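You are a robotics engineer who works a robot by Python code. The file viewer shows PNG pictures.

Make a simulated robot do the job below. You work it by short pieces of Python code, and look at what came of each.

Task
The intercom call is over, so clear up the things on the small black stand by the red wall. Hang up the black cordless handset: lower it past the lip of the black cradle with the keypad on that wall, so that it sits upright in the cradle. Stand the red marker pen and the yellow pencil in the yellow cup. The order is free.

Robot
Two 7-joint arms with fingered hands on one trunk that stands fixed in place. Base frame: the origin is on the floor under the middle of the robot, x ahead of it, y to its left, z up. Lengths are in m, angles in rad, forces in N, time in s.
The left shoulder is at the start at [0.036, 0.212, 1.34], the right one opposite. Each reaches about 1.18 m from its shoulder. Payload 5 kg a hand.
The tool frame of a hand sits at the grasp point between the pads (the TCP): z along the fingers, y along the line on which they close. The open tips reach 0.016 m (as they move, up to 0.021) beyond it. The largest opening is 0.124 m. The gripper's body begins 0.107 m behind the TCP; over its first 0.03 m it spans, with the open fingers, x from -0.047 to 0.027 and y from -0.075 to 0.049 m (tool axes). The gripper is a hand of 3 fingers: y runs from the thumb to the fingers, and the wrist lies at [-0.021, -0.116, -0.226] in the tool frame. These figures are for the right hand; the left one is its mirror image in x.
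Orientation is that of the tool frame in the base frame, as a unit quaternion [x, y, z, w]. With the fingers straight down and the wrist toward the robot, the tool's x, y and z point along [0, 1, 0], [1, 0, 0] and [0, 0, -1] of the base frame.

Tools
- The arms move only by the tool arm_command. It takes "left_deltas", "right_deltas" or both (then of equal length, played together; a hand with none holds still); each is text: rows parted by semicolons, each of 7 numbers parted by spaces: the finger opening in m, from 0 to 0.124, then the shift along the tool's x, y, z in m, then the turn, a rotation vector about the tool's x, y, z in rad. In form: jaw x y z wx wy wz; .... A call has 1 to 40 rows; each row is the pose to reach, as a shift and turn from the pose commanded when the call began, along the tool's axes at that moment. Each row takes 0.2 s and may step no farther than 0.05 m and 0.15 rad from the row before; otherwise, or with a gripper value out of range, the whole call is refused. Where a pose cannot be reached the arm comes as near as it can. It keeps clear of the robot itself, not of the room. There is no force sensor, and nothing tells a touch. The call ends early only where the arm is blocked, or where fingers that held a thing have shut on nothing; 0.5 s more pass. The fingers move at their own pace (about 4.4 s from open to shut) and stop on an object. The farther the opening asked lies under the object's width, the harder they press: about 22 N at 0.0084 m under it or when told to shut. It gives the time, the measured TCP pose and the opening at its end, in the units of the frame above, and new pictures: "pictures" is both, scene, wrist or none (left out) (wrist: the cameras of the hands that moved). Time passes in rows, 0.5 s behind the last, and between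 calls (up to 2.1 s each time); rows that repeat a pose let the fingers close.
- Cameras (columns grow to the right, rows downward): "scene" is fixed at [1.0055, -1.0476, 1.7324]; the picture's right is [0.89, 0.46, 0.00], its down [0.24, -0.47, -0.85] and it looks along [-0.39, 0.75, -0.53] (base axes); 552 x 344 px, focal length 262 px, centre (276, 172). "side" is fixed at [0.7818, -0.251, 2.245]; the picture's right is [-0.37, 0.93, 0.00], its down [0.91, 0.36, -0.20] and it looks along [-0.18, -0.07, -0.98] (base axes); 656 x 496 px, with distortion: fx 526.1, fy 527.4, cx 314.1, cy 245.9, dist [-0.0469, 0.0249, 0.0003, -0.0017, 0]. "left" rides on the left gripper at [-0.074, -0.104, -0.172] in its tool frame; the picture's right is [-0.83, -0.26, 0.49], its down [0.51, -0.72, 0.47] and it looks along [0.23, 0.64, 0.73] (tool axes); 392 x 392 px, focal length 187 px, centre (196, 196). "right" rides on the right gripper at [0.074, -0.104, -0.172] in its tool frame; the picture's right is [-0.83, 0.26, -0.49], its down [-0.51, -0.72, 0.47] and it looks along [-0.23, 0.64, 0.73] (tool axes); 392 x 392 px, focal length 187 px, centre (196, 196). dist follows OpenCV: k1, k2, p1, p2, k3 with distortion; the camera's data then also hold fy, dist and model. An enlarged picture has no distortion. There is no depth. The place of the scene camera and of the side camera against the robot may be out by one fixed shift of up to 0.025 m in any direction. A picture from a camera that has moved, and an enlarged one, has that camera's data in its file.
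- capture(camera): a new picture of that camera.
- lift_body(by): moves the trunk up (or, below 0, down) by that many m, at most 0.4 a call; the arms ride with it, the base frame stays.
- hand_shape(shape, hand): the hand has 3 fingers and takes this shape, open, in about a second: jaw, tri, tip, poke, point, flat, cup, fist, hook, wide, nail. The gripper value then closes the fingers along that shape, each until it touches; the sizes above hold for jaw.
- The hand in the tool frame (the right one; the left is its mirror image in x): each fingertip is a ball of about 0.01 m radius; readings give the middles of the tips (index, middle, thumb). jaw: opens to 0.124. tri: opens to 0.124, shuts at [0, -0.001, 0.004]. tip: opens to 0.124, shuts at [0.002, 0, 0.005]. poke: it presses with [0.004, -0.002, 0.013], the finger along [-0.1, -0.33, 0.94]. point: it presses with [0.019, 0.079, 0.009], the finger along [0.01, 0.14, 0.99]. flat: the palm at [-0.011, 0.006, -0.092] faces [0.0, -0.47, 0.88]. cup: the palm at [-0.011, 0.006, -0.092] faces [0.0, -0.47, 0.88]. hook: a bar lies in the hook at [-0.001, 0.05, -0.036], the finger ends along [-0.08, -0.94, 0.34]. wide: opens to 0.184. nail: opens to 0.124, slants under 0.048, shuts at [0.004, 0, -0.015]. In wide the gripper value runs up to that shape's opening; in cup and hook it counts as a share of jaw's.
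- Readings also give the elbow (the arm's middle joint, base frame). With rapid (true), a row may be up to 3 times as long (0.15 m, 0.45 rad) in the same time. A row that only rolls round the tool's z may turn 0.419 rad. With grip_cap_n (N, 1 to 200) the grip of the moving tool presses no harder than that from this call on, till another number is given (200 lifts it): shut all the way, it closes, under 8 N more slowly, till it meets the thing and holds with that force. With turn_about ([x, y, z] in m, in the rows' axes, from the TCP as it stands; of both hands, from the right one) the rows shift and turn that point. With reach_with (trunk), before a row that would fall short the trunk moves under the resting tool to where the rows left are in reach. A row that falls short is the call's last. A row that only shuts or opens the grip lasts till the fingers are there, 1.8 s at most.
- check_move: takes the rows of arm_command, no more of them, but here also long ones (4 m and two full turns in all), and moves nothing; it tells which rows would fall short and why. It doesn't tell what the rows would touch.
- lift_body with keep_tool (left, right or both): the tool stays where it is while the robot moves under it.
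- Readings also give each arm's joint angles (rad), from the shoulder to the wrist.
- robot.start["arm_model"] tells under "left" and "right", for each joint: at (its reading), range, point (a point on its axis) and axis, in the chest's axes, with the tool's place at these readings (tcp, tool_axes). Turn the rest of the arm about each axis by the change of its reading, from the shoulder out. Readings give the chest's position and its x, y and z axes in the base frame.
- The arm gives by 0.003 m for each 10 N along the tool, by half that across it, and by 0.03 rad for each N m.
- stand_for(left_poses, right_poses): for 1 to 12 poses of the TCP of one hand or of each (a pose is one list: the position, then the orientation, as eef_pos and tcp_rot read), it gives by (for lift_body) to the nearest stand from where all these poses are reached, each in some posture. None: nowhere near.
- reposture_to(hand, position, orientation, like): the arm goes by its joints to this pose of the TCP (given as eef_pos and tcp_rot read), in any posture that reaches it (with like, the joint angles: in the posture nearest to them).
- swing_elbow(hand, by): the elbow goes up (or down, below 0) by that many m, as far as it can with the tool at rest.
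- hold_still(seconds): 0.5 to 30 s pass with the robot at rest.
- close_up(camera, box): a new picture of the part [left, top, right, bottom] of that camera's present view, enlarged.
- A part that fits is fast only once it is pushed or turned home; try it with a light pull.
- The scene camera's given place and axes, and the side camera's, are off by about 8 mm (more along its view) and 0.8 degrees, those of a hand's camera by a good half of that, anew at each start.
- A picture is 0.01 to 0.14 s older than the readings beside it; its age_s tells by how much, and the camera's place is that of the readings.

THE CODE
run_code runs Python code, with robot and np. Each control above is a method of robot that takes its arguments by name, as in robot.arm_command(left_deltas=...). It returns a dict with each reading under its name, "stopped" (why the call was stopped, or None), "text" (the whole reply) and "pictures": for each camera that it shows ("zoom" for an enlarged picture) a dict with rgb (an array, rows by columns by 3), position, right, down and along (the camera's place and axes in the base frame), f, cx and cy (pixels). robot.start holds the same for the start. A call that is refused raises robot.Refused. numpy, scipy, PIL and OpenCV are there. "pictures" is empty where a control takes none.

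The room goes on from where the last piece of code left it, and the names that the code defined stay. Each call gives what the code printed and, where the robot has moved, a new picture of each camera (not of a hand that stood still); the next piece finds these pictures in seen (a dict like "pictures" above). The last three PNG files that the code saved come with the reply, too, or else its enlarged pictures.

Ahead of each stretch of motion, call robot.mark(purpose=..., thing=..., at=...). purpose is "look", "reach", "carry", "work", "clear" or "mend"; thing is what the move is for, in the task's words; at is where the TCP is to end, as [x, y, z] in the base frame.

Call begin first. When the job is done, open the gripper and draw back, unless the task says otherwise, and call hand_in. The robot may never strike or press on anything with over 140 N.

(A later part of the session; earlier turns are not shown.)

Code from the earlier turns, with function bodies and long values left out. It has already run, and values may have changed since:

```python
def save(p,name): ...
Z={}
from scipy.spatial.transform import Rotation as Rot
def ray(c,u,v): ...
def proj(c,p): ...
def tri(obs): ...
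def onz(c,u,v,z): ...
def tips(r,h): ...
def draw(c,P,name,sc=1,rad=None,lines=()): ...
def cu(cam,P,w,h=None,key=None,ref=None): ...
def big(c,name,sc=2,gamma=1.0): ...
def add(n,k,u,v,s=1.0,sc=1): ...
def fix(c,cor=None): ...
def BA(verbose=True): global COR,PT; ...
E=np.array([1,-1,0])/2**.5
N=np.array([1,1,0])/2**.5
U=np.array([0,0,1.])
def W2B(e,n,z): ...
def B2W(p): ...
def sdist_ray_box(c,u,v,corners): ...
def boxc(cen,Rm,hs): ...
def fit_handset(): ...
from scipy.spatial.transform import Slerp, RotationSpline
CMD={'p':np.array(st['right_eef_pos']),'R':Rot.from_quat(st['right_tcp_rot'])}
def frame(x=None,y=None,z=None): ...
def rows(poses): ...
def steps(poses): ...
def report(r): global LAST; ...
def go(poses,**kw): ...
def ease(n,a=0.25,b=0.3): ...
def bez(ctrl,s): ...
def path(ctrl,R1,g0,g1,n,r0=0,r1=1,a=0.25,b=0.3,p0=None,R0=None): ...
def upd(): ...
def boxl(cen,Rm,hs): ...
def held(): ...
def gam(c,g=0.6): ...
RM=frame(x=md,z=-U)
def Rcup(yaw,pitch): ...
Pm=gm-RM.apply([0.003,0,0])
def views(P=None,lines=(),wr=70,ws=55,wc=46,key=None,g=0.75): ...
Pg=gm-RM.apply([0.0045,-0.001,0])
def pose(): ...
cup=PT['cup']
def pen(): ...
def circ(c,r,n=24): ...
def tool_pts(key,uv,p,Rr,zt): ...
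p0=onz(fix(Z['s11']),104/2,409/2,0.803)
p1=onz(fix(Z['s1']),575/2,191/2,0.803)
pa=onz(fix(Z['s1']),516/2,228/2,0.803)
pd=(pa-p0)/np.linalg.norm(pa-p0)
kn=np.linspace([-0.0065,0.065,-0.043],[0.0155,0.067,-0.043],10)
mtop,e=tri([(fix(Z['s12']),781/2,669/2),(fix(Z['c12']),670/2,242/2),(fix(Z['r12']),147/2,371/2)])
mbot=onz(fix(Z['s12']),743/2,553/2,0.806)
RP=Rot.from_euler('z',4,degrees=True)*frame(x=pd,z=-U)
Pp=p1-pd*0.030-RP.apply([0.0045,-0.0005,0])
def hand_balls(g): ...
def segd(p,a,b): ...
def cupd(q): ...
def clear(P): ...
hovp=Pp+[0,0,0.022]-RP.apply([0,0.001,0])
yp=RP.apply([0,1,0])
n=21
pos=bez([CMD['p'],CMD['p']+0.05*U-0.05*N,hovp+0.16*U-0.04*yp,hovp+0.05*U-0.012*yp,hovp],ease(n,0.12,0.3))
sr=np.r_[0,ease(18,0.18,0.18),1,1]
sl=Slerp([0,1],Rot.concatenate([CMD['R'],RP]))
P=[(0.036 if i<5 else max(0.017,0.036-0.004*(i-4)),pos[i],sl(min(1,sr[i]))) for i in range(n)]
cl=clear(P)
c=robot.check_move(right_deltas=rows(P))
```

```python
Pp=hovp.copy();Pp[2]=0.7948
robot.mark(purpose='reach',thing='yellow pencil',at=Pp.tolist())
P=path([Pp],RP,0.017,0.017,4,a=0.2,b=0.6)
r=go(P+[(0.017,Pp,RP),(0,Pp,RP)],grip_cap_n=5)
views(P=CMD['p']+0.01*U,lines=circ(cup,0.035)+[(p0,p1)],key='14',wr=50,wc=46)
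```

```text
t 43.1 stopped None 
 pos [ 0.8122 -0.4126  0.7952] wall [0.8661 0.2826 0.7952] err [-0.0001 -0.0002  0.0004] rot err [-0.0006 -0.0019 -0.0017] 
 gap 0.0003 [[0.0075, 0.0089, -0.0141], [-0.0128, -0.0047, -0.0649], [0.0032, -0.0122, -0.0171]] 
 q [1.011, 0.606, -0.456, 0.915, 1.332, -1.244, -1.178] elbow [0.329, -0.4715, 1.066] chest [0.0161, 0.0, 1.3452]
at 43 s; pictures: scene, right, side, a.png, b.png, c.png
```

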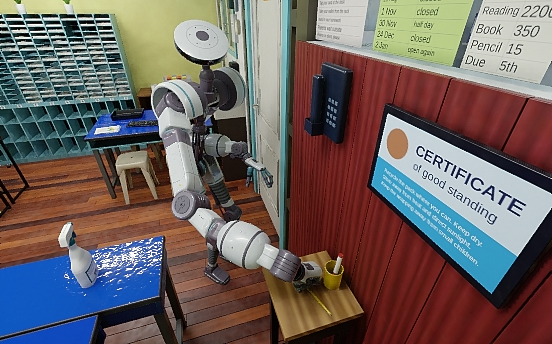

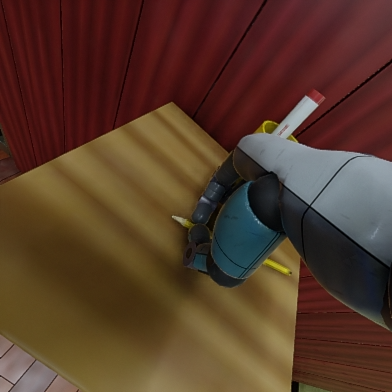

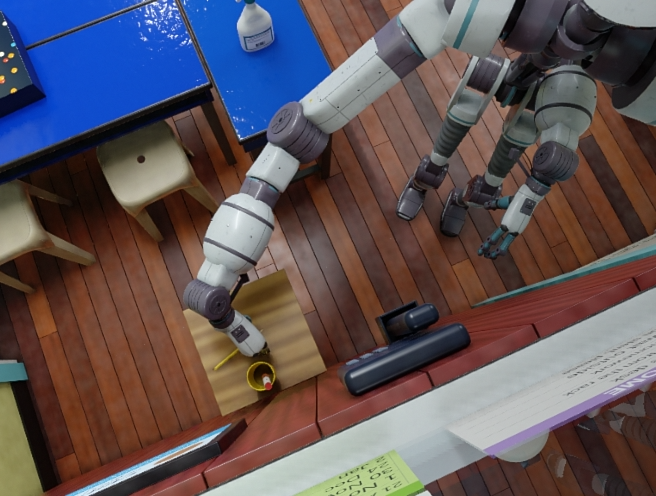

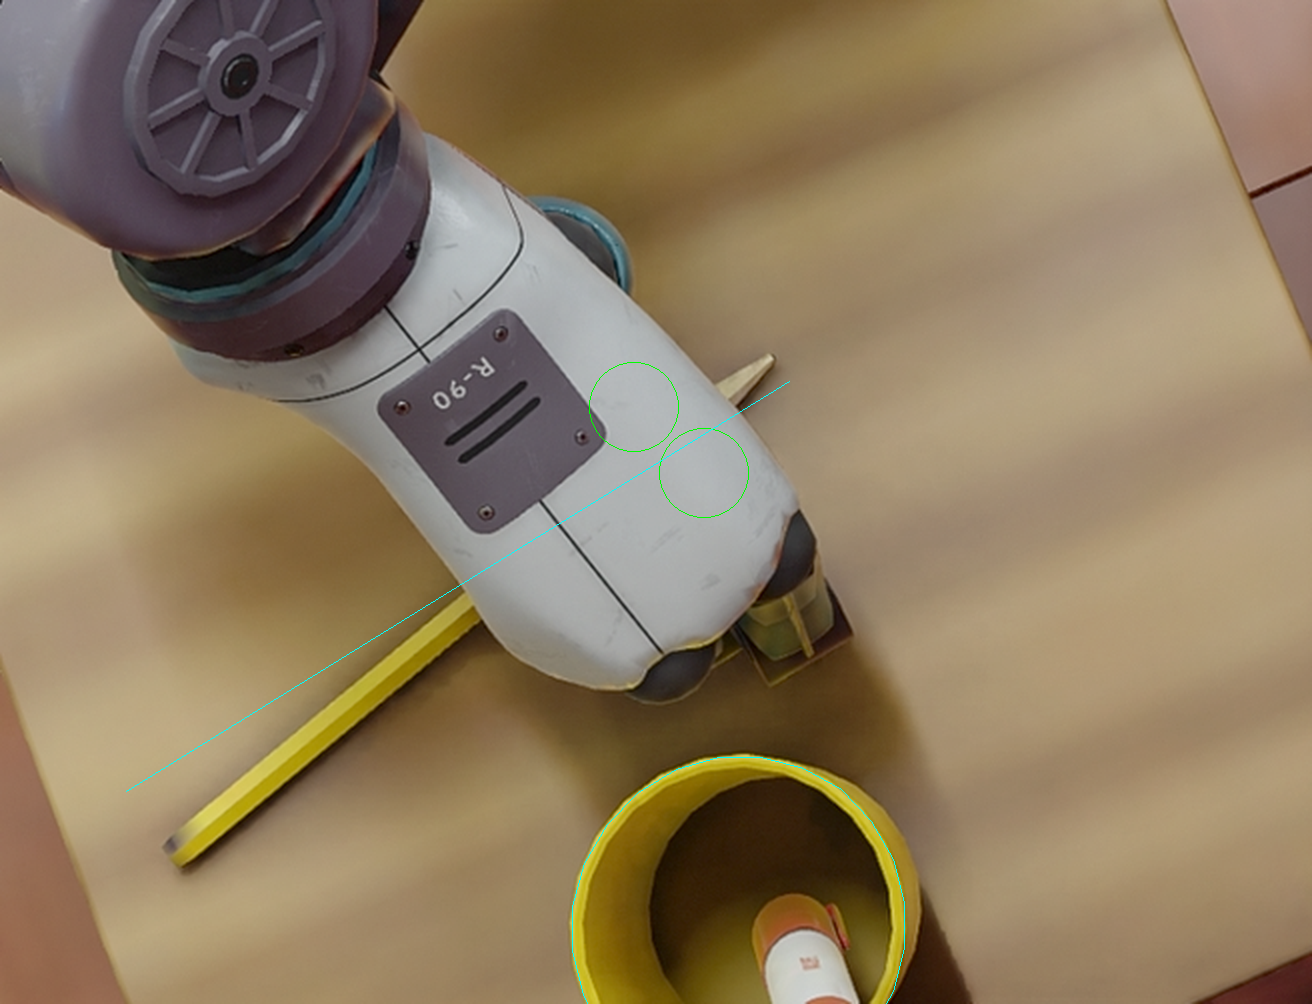

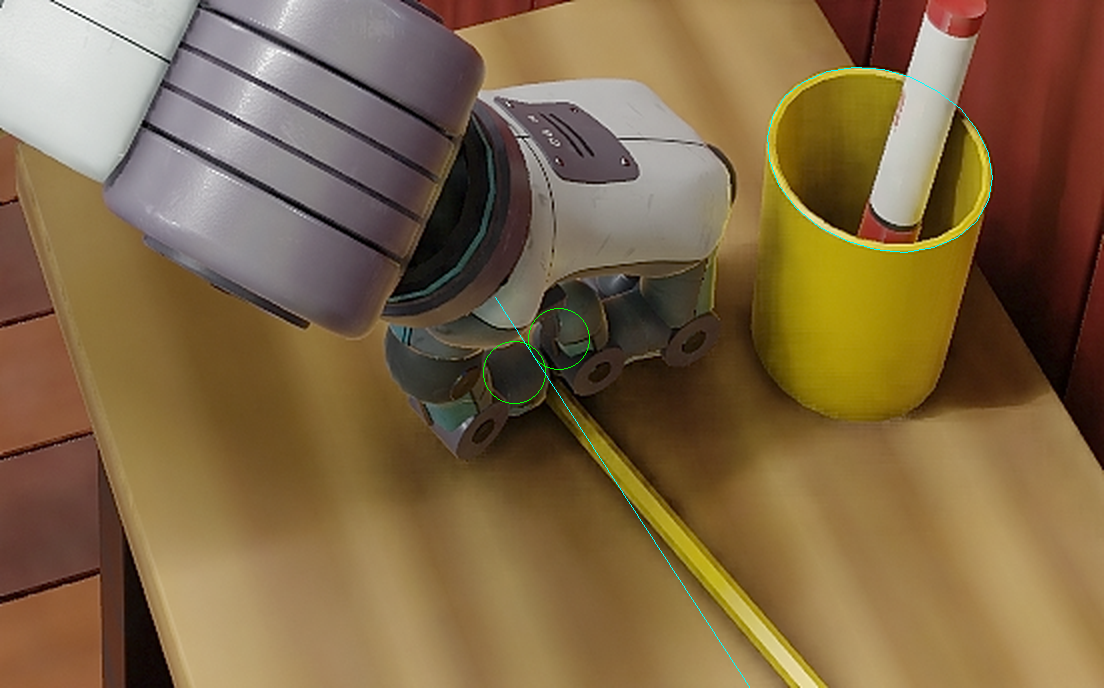

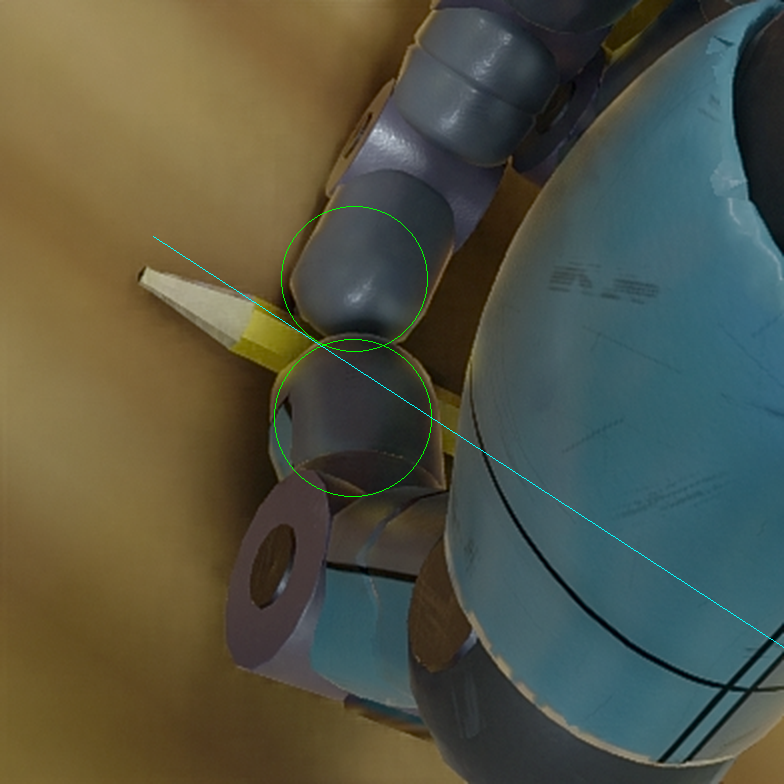

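```python
robot.mark(purpose='carry',thing='yellow pencil',at=(cup+[0,0,0.055]).tolist())
r=go([(0,Pp+[0,0,z],RP) for z in [0.005,0.012,0.020,0.028]])
views(P=CMD['p']-0.04*pd,key='15',wr=70,wc=46)
```

```text
t 44.5 stopped None 
 pos [ 0.8121 -0.4135  0.8231] wall [0.8666 0.2819 0.8231] err [-0.0002 -0.0011  0.0003] rot err [-0.0006 -0.0019 -0.0017] 
 gap 0.0002 [[0.0075, 0.0089, -0.0141], [-0.0131, -0.0041, -0.0687], [0.0032, -0.0122, -0.0171]] 
 q [1.014, 0.628, -0.45, 0.972, 1.328, -1.274, -1.129] elbow [0.3268, -0.4791, 1.0667] chest [0.0163, 0.0, 1.3452]
at 44 s; pictures: scene, right, side, a.png, b.png, c.png
```

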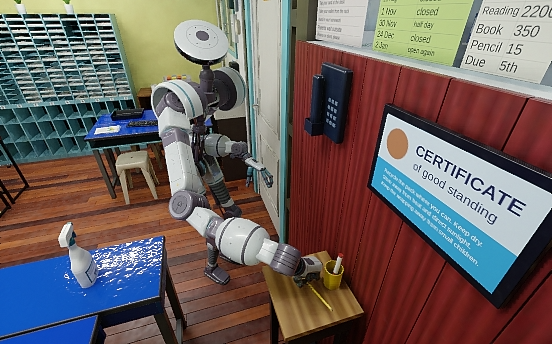

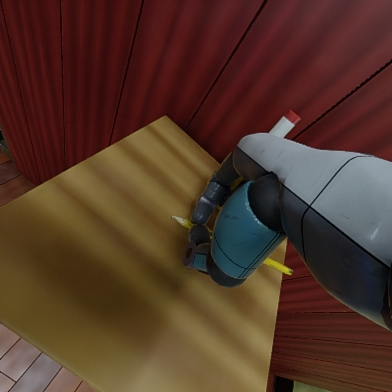

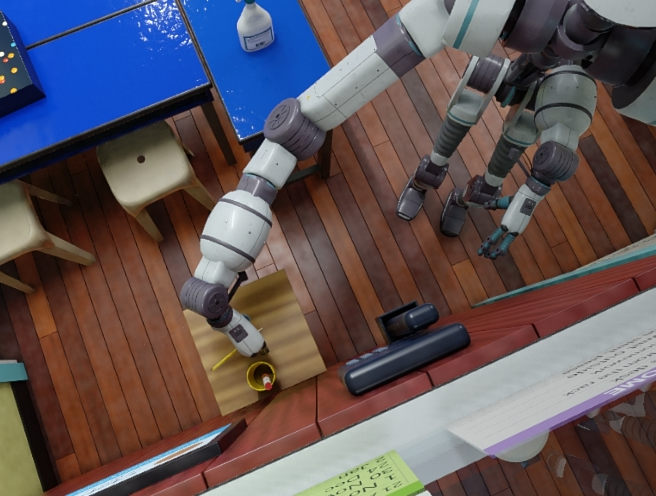

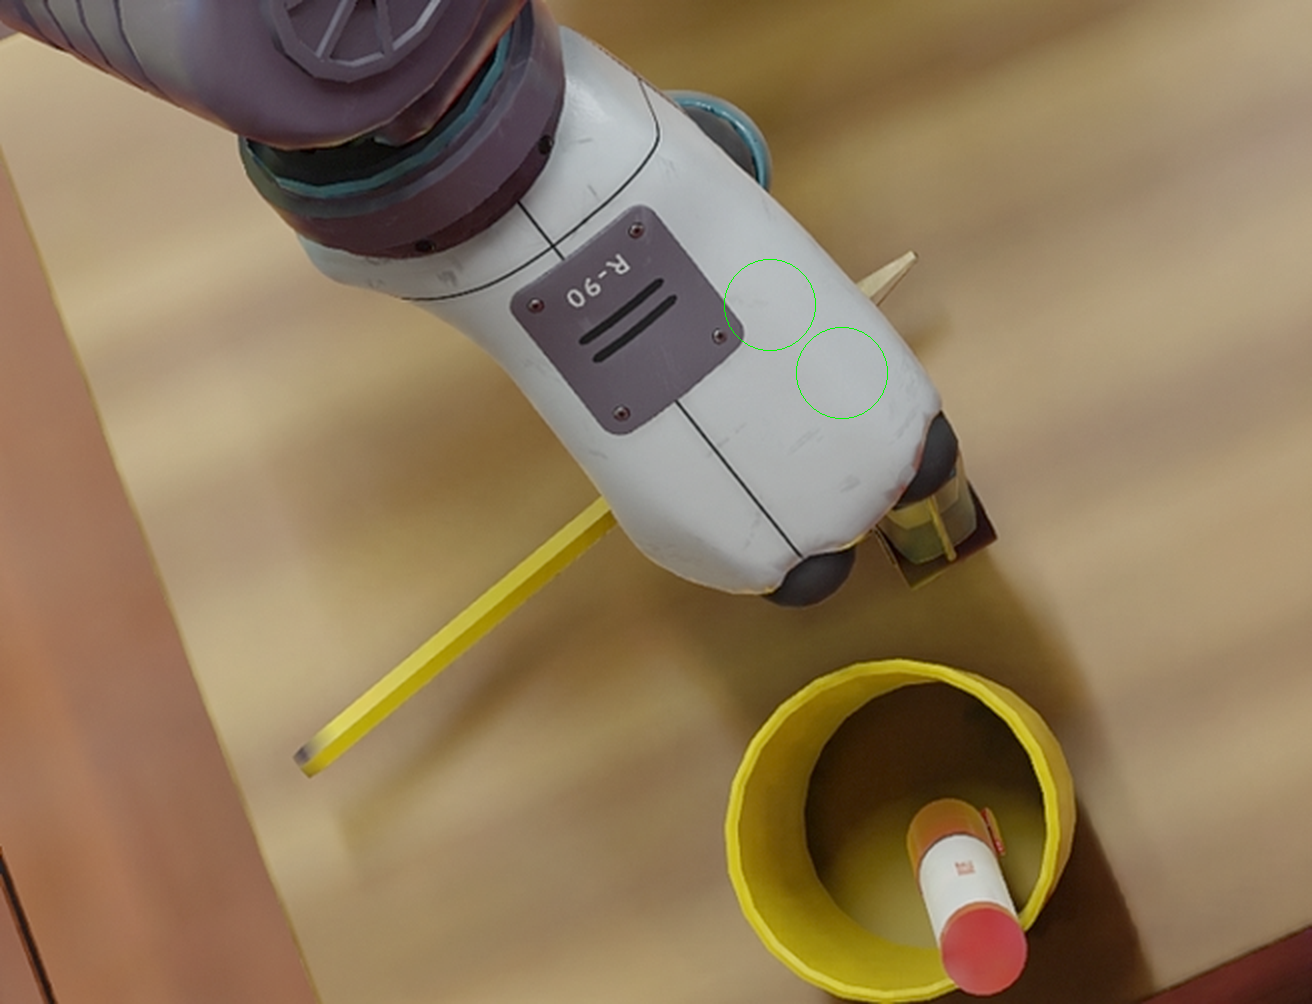

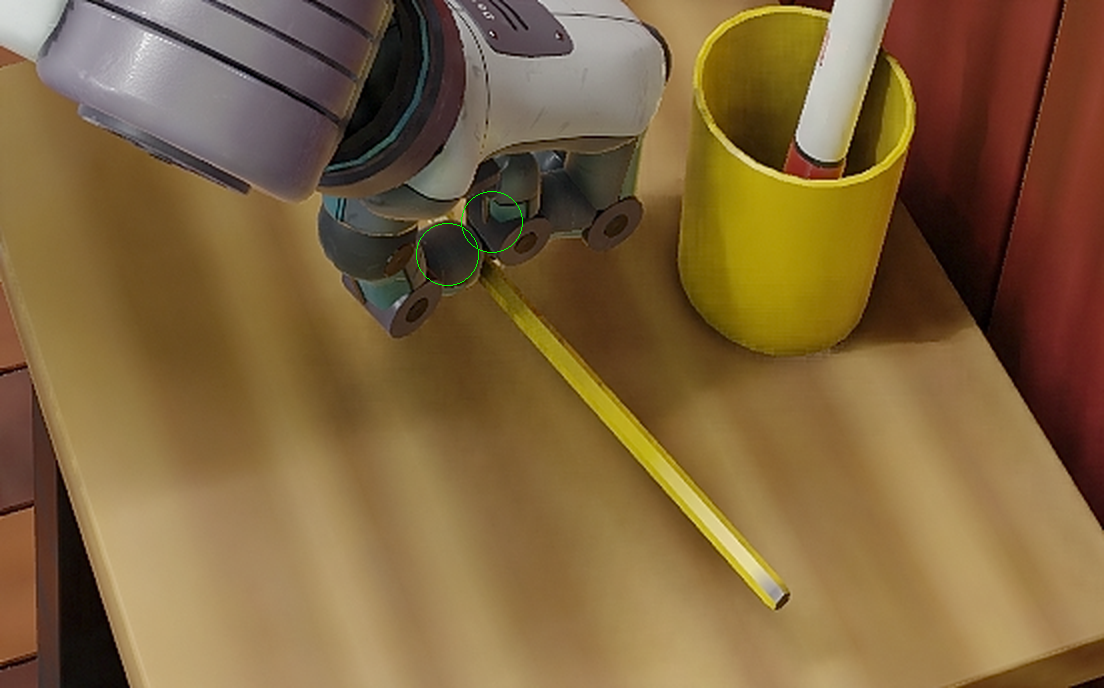

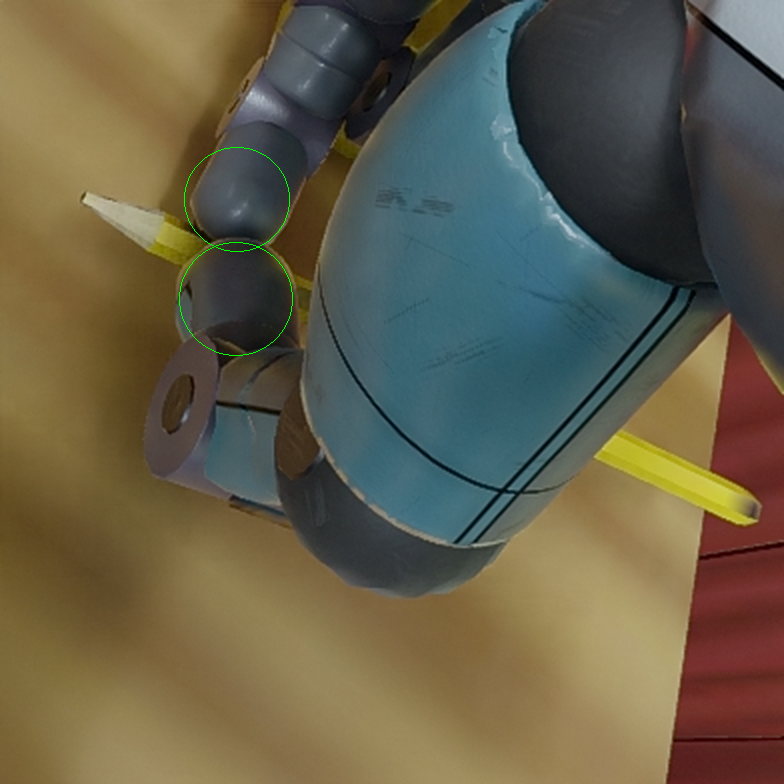

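```python
a,ea=tri([(fix(Z['s15']),301/2,766/2),(fix(Z['c15']),782/2,601/2),(fix(Z['r15']),756/2,511/2)]); b,eb=tri([(fix(Z['s15']),915/2,255/2),(fix(Z['r15']),82/2,197/2)])
lo_t=CMD['R'].inv().apply(a-CMD['p']); hi_t=CMD['R'].inv().apply(b-CMD['p']); print(lo_t,hi_t,ea,eb)
ce=tri([(fix(robot.start['pictures']['scene']),367,186),(fix(robot.start['pictures']['right']),117,120)]);print('certificate corner',B2W(ce[0]),ce[1])
dt=(hi_t-lo_t)/np.linalg.norm(hi_t-lo_t)
def Rfor(dw,yaw):
    dw=dw/np.linalg.norm(dw);h=np.array([np.cos(np.radians(yaw)),np.sin(np.radians(yaw)),0])
    return Rot.align_vectors([dw,h],[dt,[0,0,1]],weights=[1e4,1])[0]
RQ=Rfor(W2B(0.009,0.016,0.087),50)
hov=cup+W2B(0.010,-0.012,0.02)-RQ.apply(lo_t)
n=26
pos=bez([CMD['p'],CMD['p']+0.13*U-0.025*yp,hov-0.12*N-0.02*E+0.035*U,hov-0.03*N+0.012*U,hov],ease(n,0.12,0.3))
sr=np.r_[0,0,ease(22,0.2,0.2),1,1]
sl=Slerp([0,1],Rot.concatenate([CMD['R'],RQ]))
P=[(0,pos[i],sl(min(1,sr[i]))) for i in range(n)]
def pclear(P):
    o=[]
    for g,p,Rr in P:
        Q=p+Rr.apply(np.linspace(lo_t,hi_t,30))
        o.append((min(cupd(q) for q in Q)-0.004,min(segd(q,mbot,mtop) for q in Q)-0.013,Q[:,2].min(),(Q@N).max()))
    return np.round(np.array(o).T,3)
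np.set_printoptions(linewidth=220)
print(steps(P).max(0));print(clear(P));print(pclear(P));c=robot.check_move(right_deltas=rows(P));print(c['text'])
```

```text
[-0.1372  0.0085 -0.011 ] [ 0.034  -0.0045 -0.008 ] [[-0.3, 0.3], [0.1, -0.3], [-0.3, -0.0]] [[-0.7, 0.6], [-0.8, -0.6]]
certificate corner [0.8899 0.4417 1.2634] [[0.2, -0.2], [0.0, 0.3]]
[0.0154 0.1255]
[[0.011 0.013 0.015 0.018 0.028 0.037 0.046 0.058 0.071 0.084 0.098 0.11  0.122 0.132 0.14  0.146 0.151 0.152 0.148 0.142 0.135 0.13  0.126 0.124 0.122 0.122]
 [0.051 0.054 0.058 0.062 0.066 0.071 0.077 0.085 0.091 0.096 0.102 0.109 0.116 0.122 0.127 0.129 0.129 0.126 0.121 0.115 0.11  0.106 0.1   0.096 0.094 0.094]]
[[0.057 0.058 0.061 0.064 0.068 0.071 0.076 0.082 0.088 0.096 0.102 0.108 0.112 0.113 0.111 0.104 0.092 0.076 0.057 0.039 0.026 0.02  0.02  0.021 0.022 0.022]
 [0.092 0.095 0.099 0.105 0.111 0.117 0.121 0.124 0.126 0.126 0.126 0.128 0.13  0.131 0.13  0.127 0.119 0.107 0.092 0.075 0.06  0.046 0.036 0.03  0.028 0.027]
 [0.833 0.841 0.853 0.867 0.877 0.885 0.89  0.894 0.898 0.902 0.906 0.91  0.914 0.918 0.921 0.924 0.925 0.925 0.923 0.92  0.917 0.915 0.912 0.911 0.91  0.909]
 [0.32  0.319 0.316 0.31  0.302 0.292 0.281 0.272 0.276 0.279 0.284 0.289 0.296 0.303 0.312 0.322 0.334 0.348 0.361 0.372 0.382 0.389 0.395 0.4   0.402 0.403]]
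every row is in reach
right fingertips at the last pose, as now bent (base frame): [[0.925, -0.368, 1.05], [0.876, -0.402, 1.041], [0.906, -0.357, 1.05]]
at 44 s; pictures: scene, side
```

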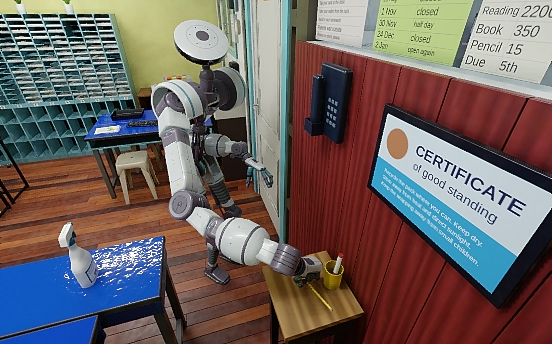

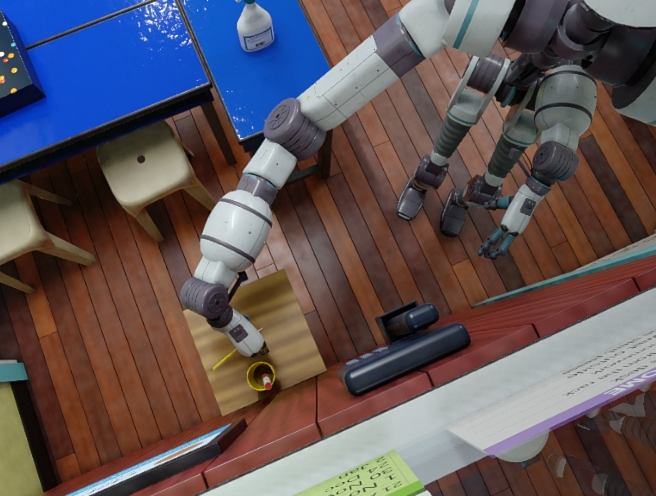

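```python
robot.mark(purpose='carry',thing='yellow pencil',at=(hov-0.104*U).tolist())
r=go(P)
views(P=cup+0.07*U,lines=pen()+circ(cup,0.035),key='16',wr=90,wc=60)
```

```text
t 50.1 stopped None 
 pos [ 0.9243 -0.3538  1.0422] wall [0.9038 0.4034 1.0422] err [-0.0011 -0.0024 -0.0002] rot err [-0.0023 -0.0019  0.0011] 
 gap 0.0001 [[0.0075, 0.0089, -0.0141], [-0.0131, -0.0041, -0.0687], [0.0032, -0.0122, -0.0171]] 
 q [0.745, 0.447, -0.03, 1.412, 0.908, -0.625, 1.171] elbow [0.2619, -0.4163, 0.9721] chest [0.0161, 0.0001, 1.3453]
at 50 s; pictures: scene, right, side, a.png, b.png, c.png
```

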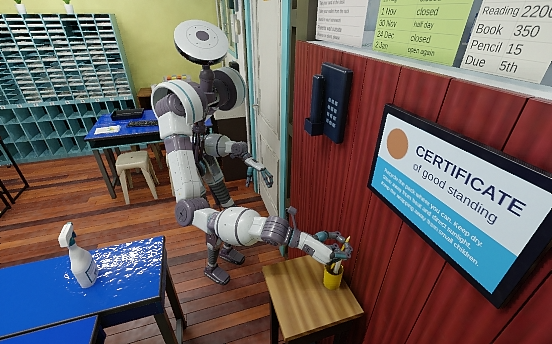

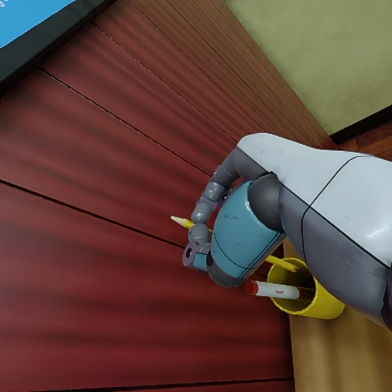

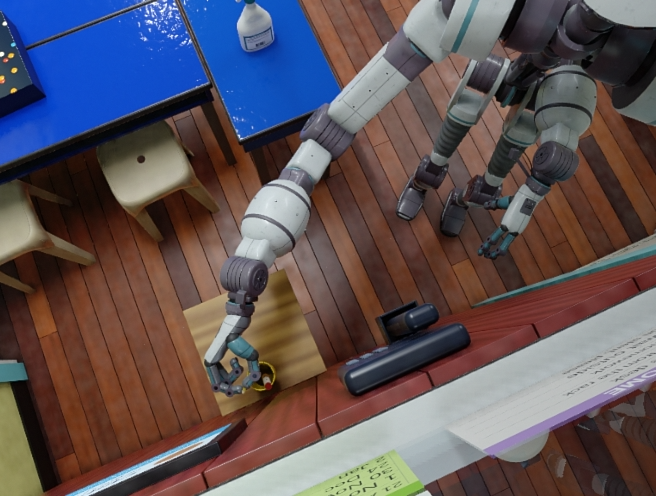

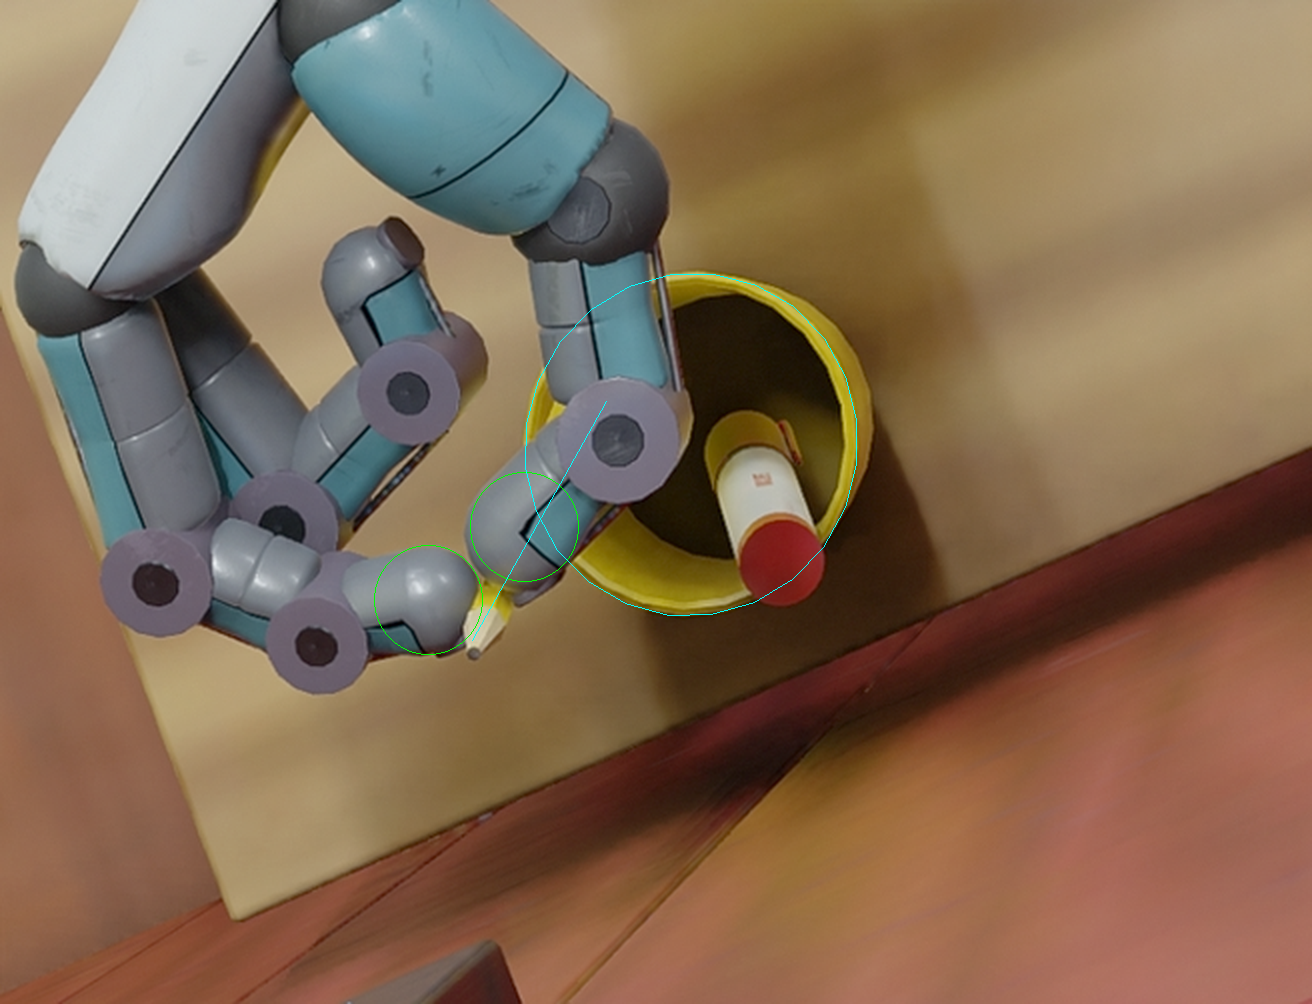

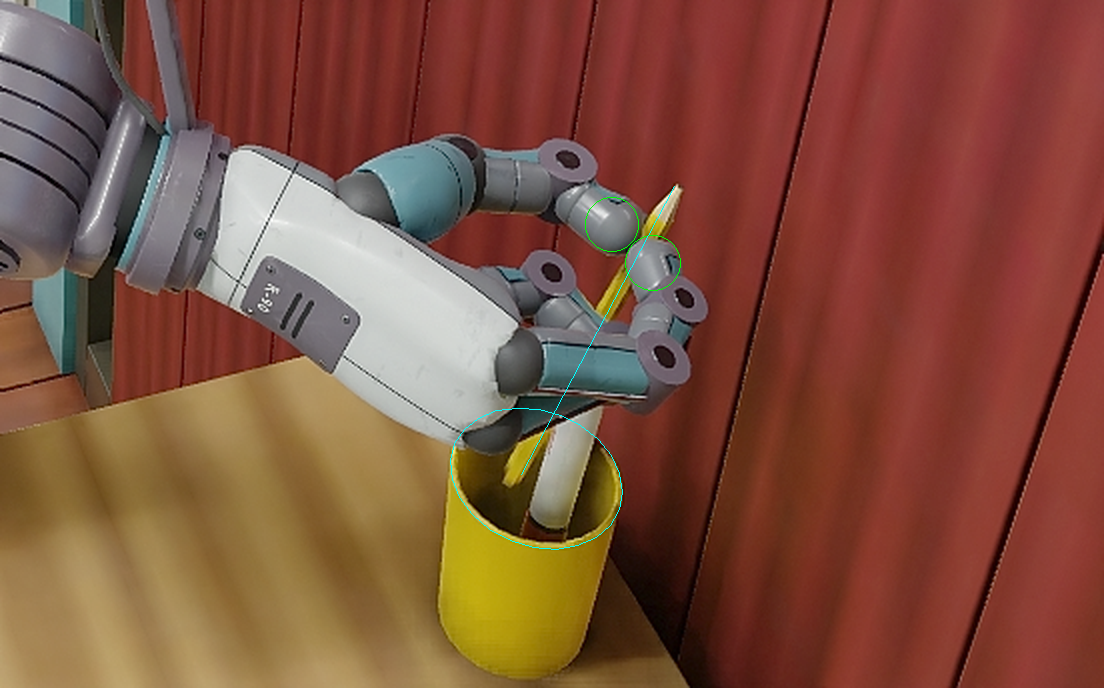

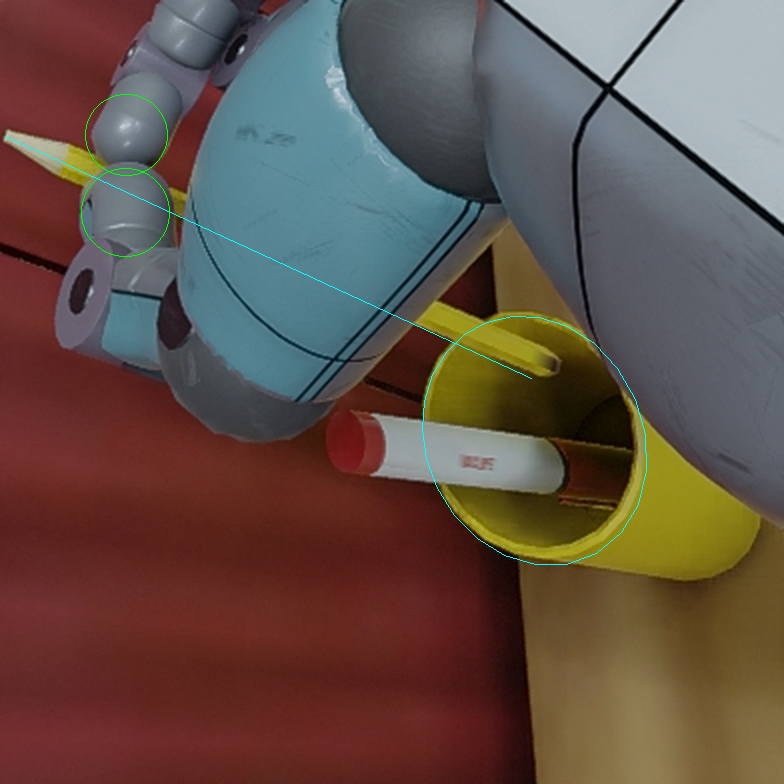

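```python
a,ea=tri([(fix(Z['c16']),510/2,482/2),(fix(Z['r16']),557/2,367/2)]); b,eb=tri([(fix(Z['s16']),473/2,654/2),(fix(Z['c16']),679/2,187/2),(fix(Z['r16']),5/2,135/2)])
print(B2W(a-cup),ea,B2W(b-cup),eb,np.linalg.norm(a-b))
lo_t=CMD['R'].inv().apply(a-CMD['p']); hi_t=CMD['R'].inv().apply(b-CMD['p']); print(lo_t,hi_t)
ins=cup+W2B(0.011,-0.017,0.807-cup[2])-RQ.apply(lo_t)
mid=cup+W2B(0.012,-0.013,-0.01)-RQ.apply(lo_t)
P=path([mid,ins],RQ,0,0,9,b=0.5)
print(steps(P).max(0));print(clear(P+[(0.022,ins,RQ)]));print(pclear(P));c=robot.check_move(right_deltas=rows(P));print(c['text'],ins)
```

```text
[ 0.0135 -0.0222  0.0207] [[-0.6, 0.4], [-1.2, -0.1]] [0.0291 0.0184 0.1873] [[-0.1, -0.7], [0.4, 0.4], [-0.7, 0.4]] 0.1722280338928178
[-0.1376  0.0111 -0.0215] [ 0.0336 -0.0027 -0.0086]
[0.0183 0.    ]
[[0.118 0.106 0.088 0.071 0.054 0.041 0.032 0.027 0.026 0.026]
 [0.09  0.079 0.064 0.047 0.031 0.02  0.013 0.009 0.008 0.006]]
[[0.014 0.007 0.008 0.009 0.009 0.009 0.009 0.009 0.009]
 [0.036 0.031 0.026 0.021 0.017 0.015 0.013 0.012 0.012]
 [0.906 0.894 0.876 0.858 0.84  0.825 0.815 0.809 0.807]
 [0.404 0.406 0.408 0.409 0.409 0.409 0.408 0.408 0.408]]
every row is in reach
right fingertips at the last pose, as now bent (base frame): [[0.927, -0.363, 0.947], [0.878, -0.397, 0.938], [0.908, -0.352, 0.947]] [ 0.9273 -0.3459  0.9393]
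at 50 s; pictures: scene, side
```

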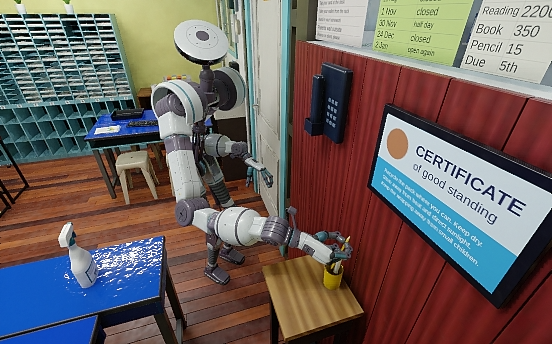

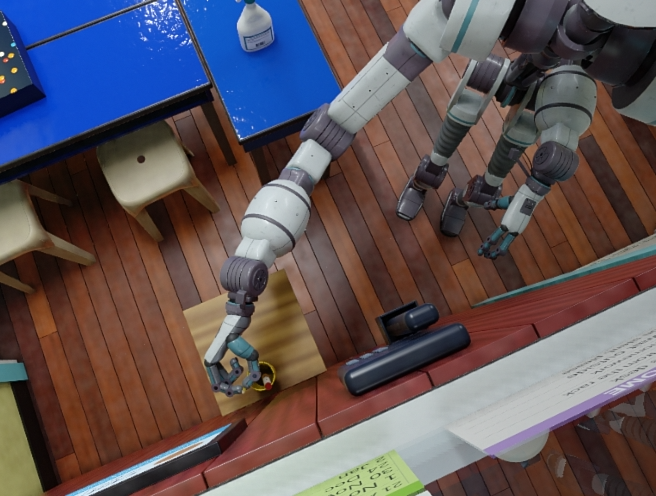

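```python
ins=cup+W2B(0.011,-0.0195,0.807-cup[2])-RQ.apply(lo_t)
mid=cup+W2B(0.009,-0.008,0.005)-RQ.apply(lo_t)
P=path([mid,ins],RQ,0,0,9,b=0.5)
print(clear(P+[(0.022,ins,RQ)]));print(pclear(P))
robot.mark(purpose='carry',thing='yellow pencil',at=ins.tolist())
r=go(P)
robot.mark(purpose='clear',thing='yellow pencil',at=ins.tolist())
r=go([(0.022,ins,RQ)])
views(P=cup+0.04*U,lines=circ(cup,0.035),key='17',wr=90,wc=50)
```

```text
[[0.119 0.107 0.089 0.071 0.053 0.041 0.032 0.027 0.026 0.026]
 [0.09  0.078 0.063 0.047 0.031 0.021 0.014 0.011 0.01  0.007]]
[[0.015 0.01  0.011 0.011 0.01  0.009 0.007 0.007 0.006]
 [0.035 0.028 0.023 0.019 0.017 0.015 0.015 0.014 0.014]
 [0.907 0.895 0.877 0.858 0.84  0.825 0.815 0.809 0.807]
 [0.405 0.409 0.411 0.41  0.409 0.408 0.407 0.406 0.406]]
t 52.1 stopped None 
 pos [ 0.9254 -0.3473  0.9394] wall [0.8999 0.4088 0.9394] err [-0.0001  0.0004  0.0001] rot err [-0.0013  0.0004  0.0031] 
 gap 0.0 [[0.0058, 0.0086, -0.014], [-0.0131, -0.0041, -0.0687], [0.0032, -0.0122, -0.0171]] 
 q [0.709, 0.436, -0.099, 1.253, 1.114, -0.449, 0.944] elbow [0.2496, -0.4084, 0.9607] chest [0.016, -0.0002, 1.3456]
t 53.4 stopped None 
 pos [ 0.9254 -0.3472  0.9394] wall [0.8999 0.4088 0.9394] err [-0.0001  0.0005  0.0001] rot err [-0.0044  0.002   0.0027] 
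 gap 0.0204 [[0.0053, 0.0212, -0.0142], [-0.0132, -0.005, -0.0576], [0.003, -0.022, -0.0165]] 
 q [0.709, 0.436, -0.099, 1.253, 1.11, -0.45, 0.946] elbow [0.2496, -0.4084, 0.9607] chest [0.016, -0.0001, 1.3456]
at 53 s; pictures: scene, right, side, a.png, b.png, c.png
```

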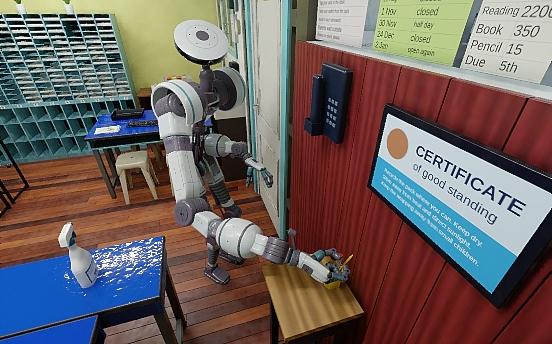

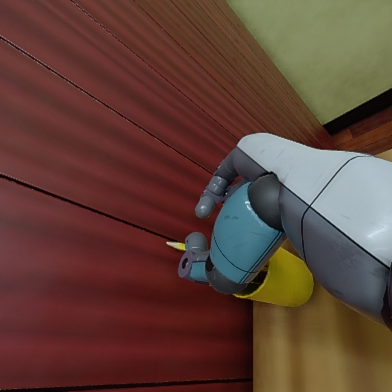

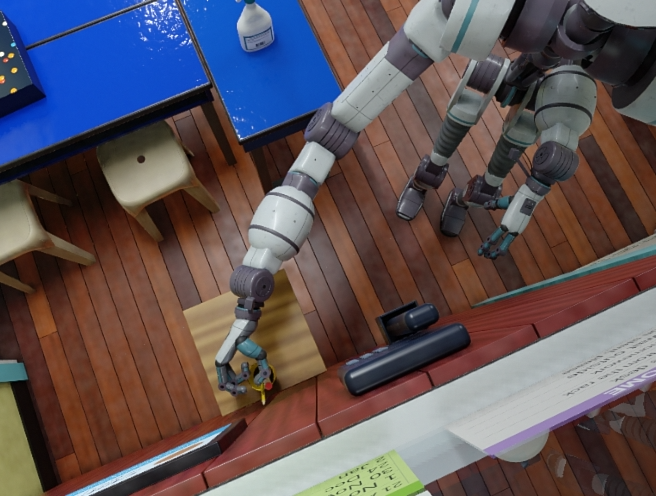

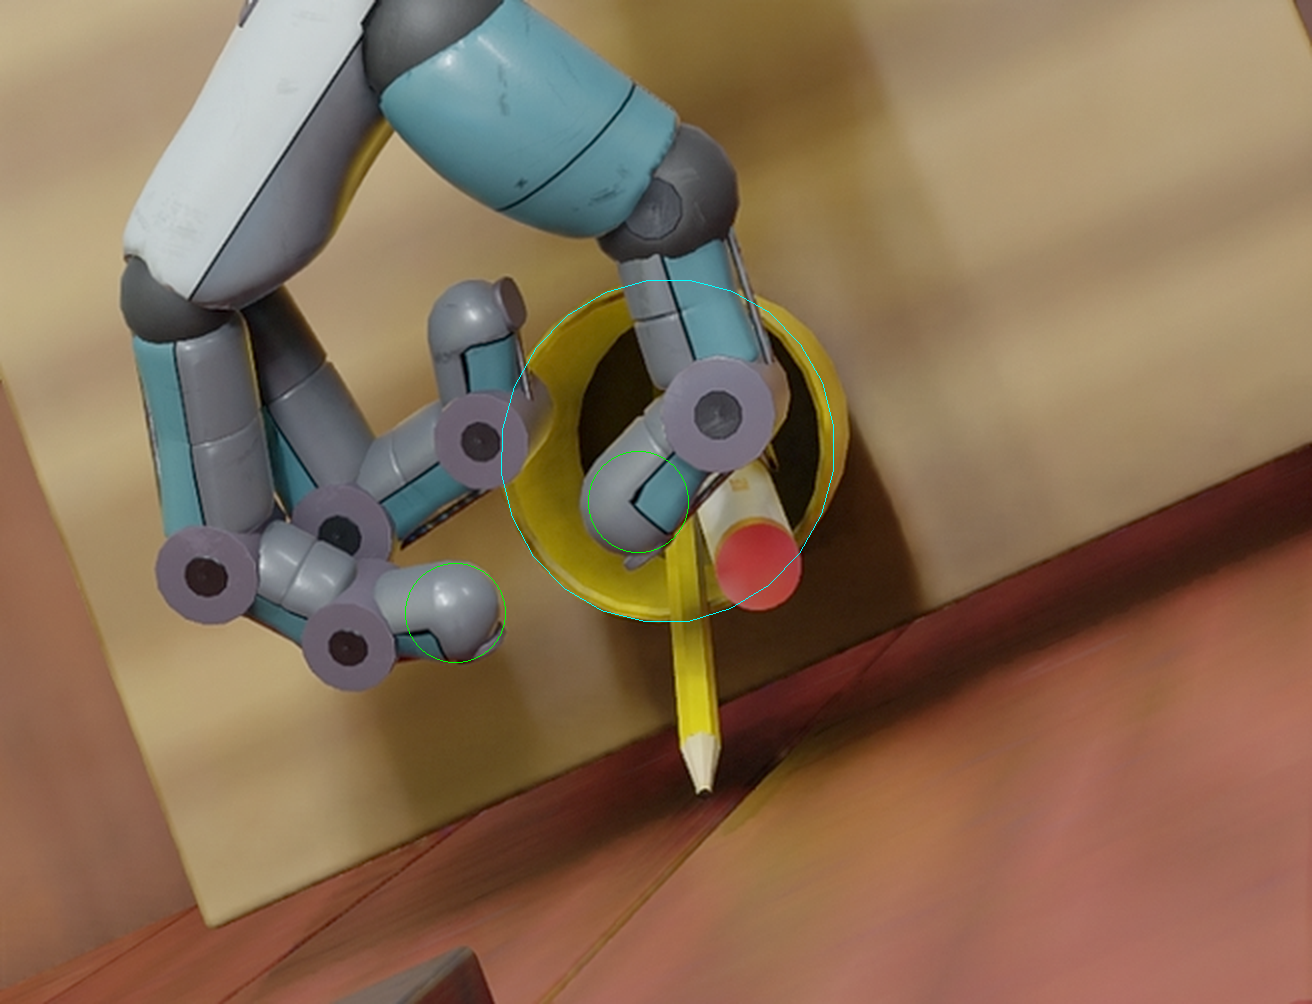

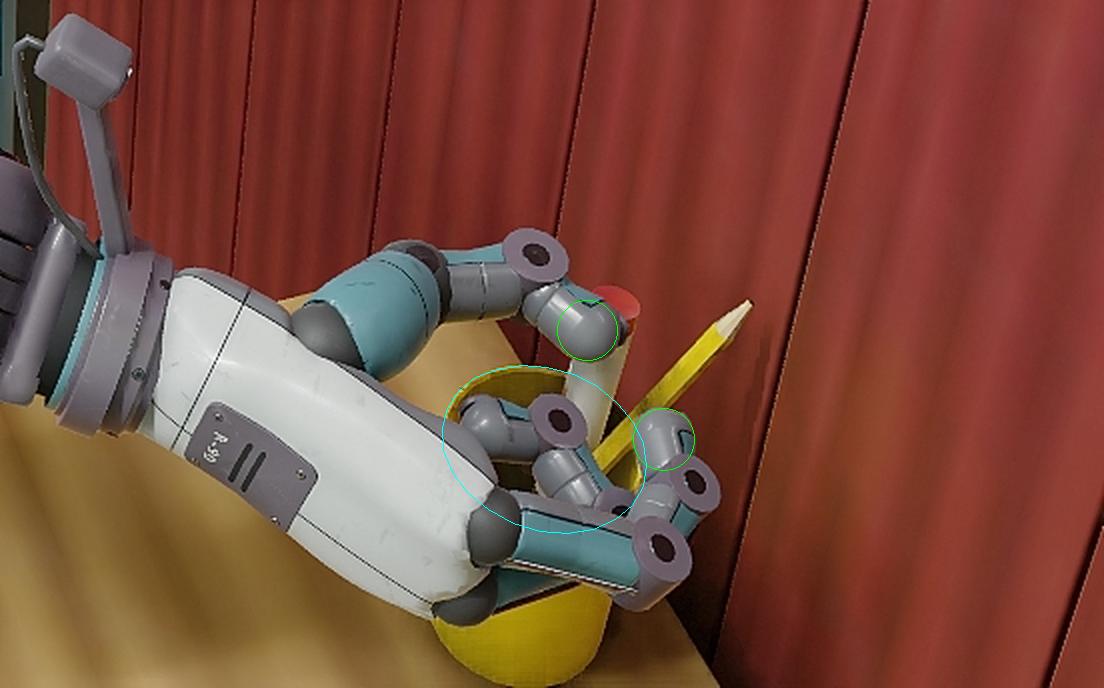

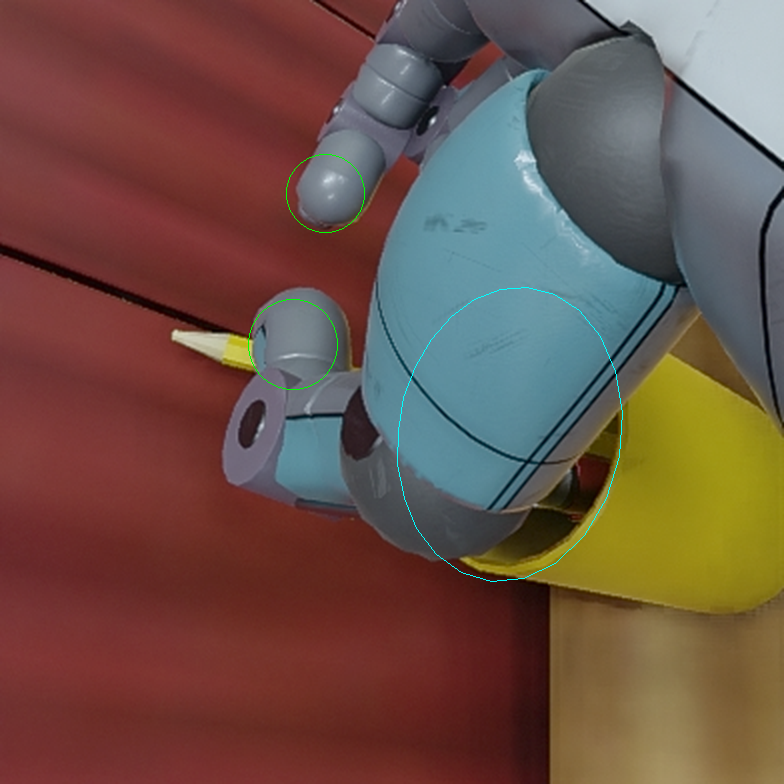

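```python
end=CMD['p']-0.19*N+0.11*U-0.05*E
P=path([CMD['p']-0.07*N+0.035*U,end],RQ,0.022,0.124,10,a=0.3,b=0.3)
P=[(0.022 if i<2 else 0.124,p,Rr) for i,(g,p,Rr) in enumerate(P)]
print(clear(P))
robot.mark(purpose='clear',thing='yellow pencil',at=end.tolist())
r=go(P)
big(cu('side',cup+0.01*N,55,key='s18'),'a.png',gamma=0.7)
big(cu('scene',cup,46,key='c18'),'b.png',gamma=0.7)
big(cu('scene',[0.69,-0.13,1.43],70,key='c19'),'c.png',gamma=0.7)
```

```text
[[0.028 0.037 0.054 0.078 0.104 0.131 0.159 0.181 0.194 0.199]
 [0.012 0.027 0.068 0.1   0.13  0.152 0.176 0.197 0.21  0.215]]
t 55.7 stopped None 
 pos [ 0.7562 -0.4481  1.0489] wall [0.8516 0.2179 1.0489] err [ 0.0004 -0.0014 -0.0004] rot err [-0.0029 -0.0026  0.0032] 
 gap 0.1111 [[0.0014, 0.071, 0.0024], [-0.0128, -0.0047, -0.0569], [0.0005, -0.0718, 0.0022]] 
 q [0.344, 0.654, 0.187, 1.756, 1.114, -0.635, 1.199] elbow [0.0958, -0.506, 0.9673] chest [0.0159, -0.0001, 1.3456]
at 57 s; pictures: scene, right, side, a.png, b.png, c.png
```

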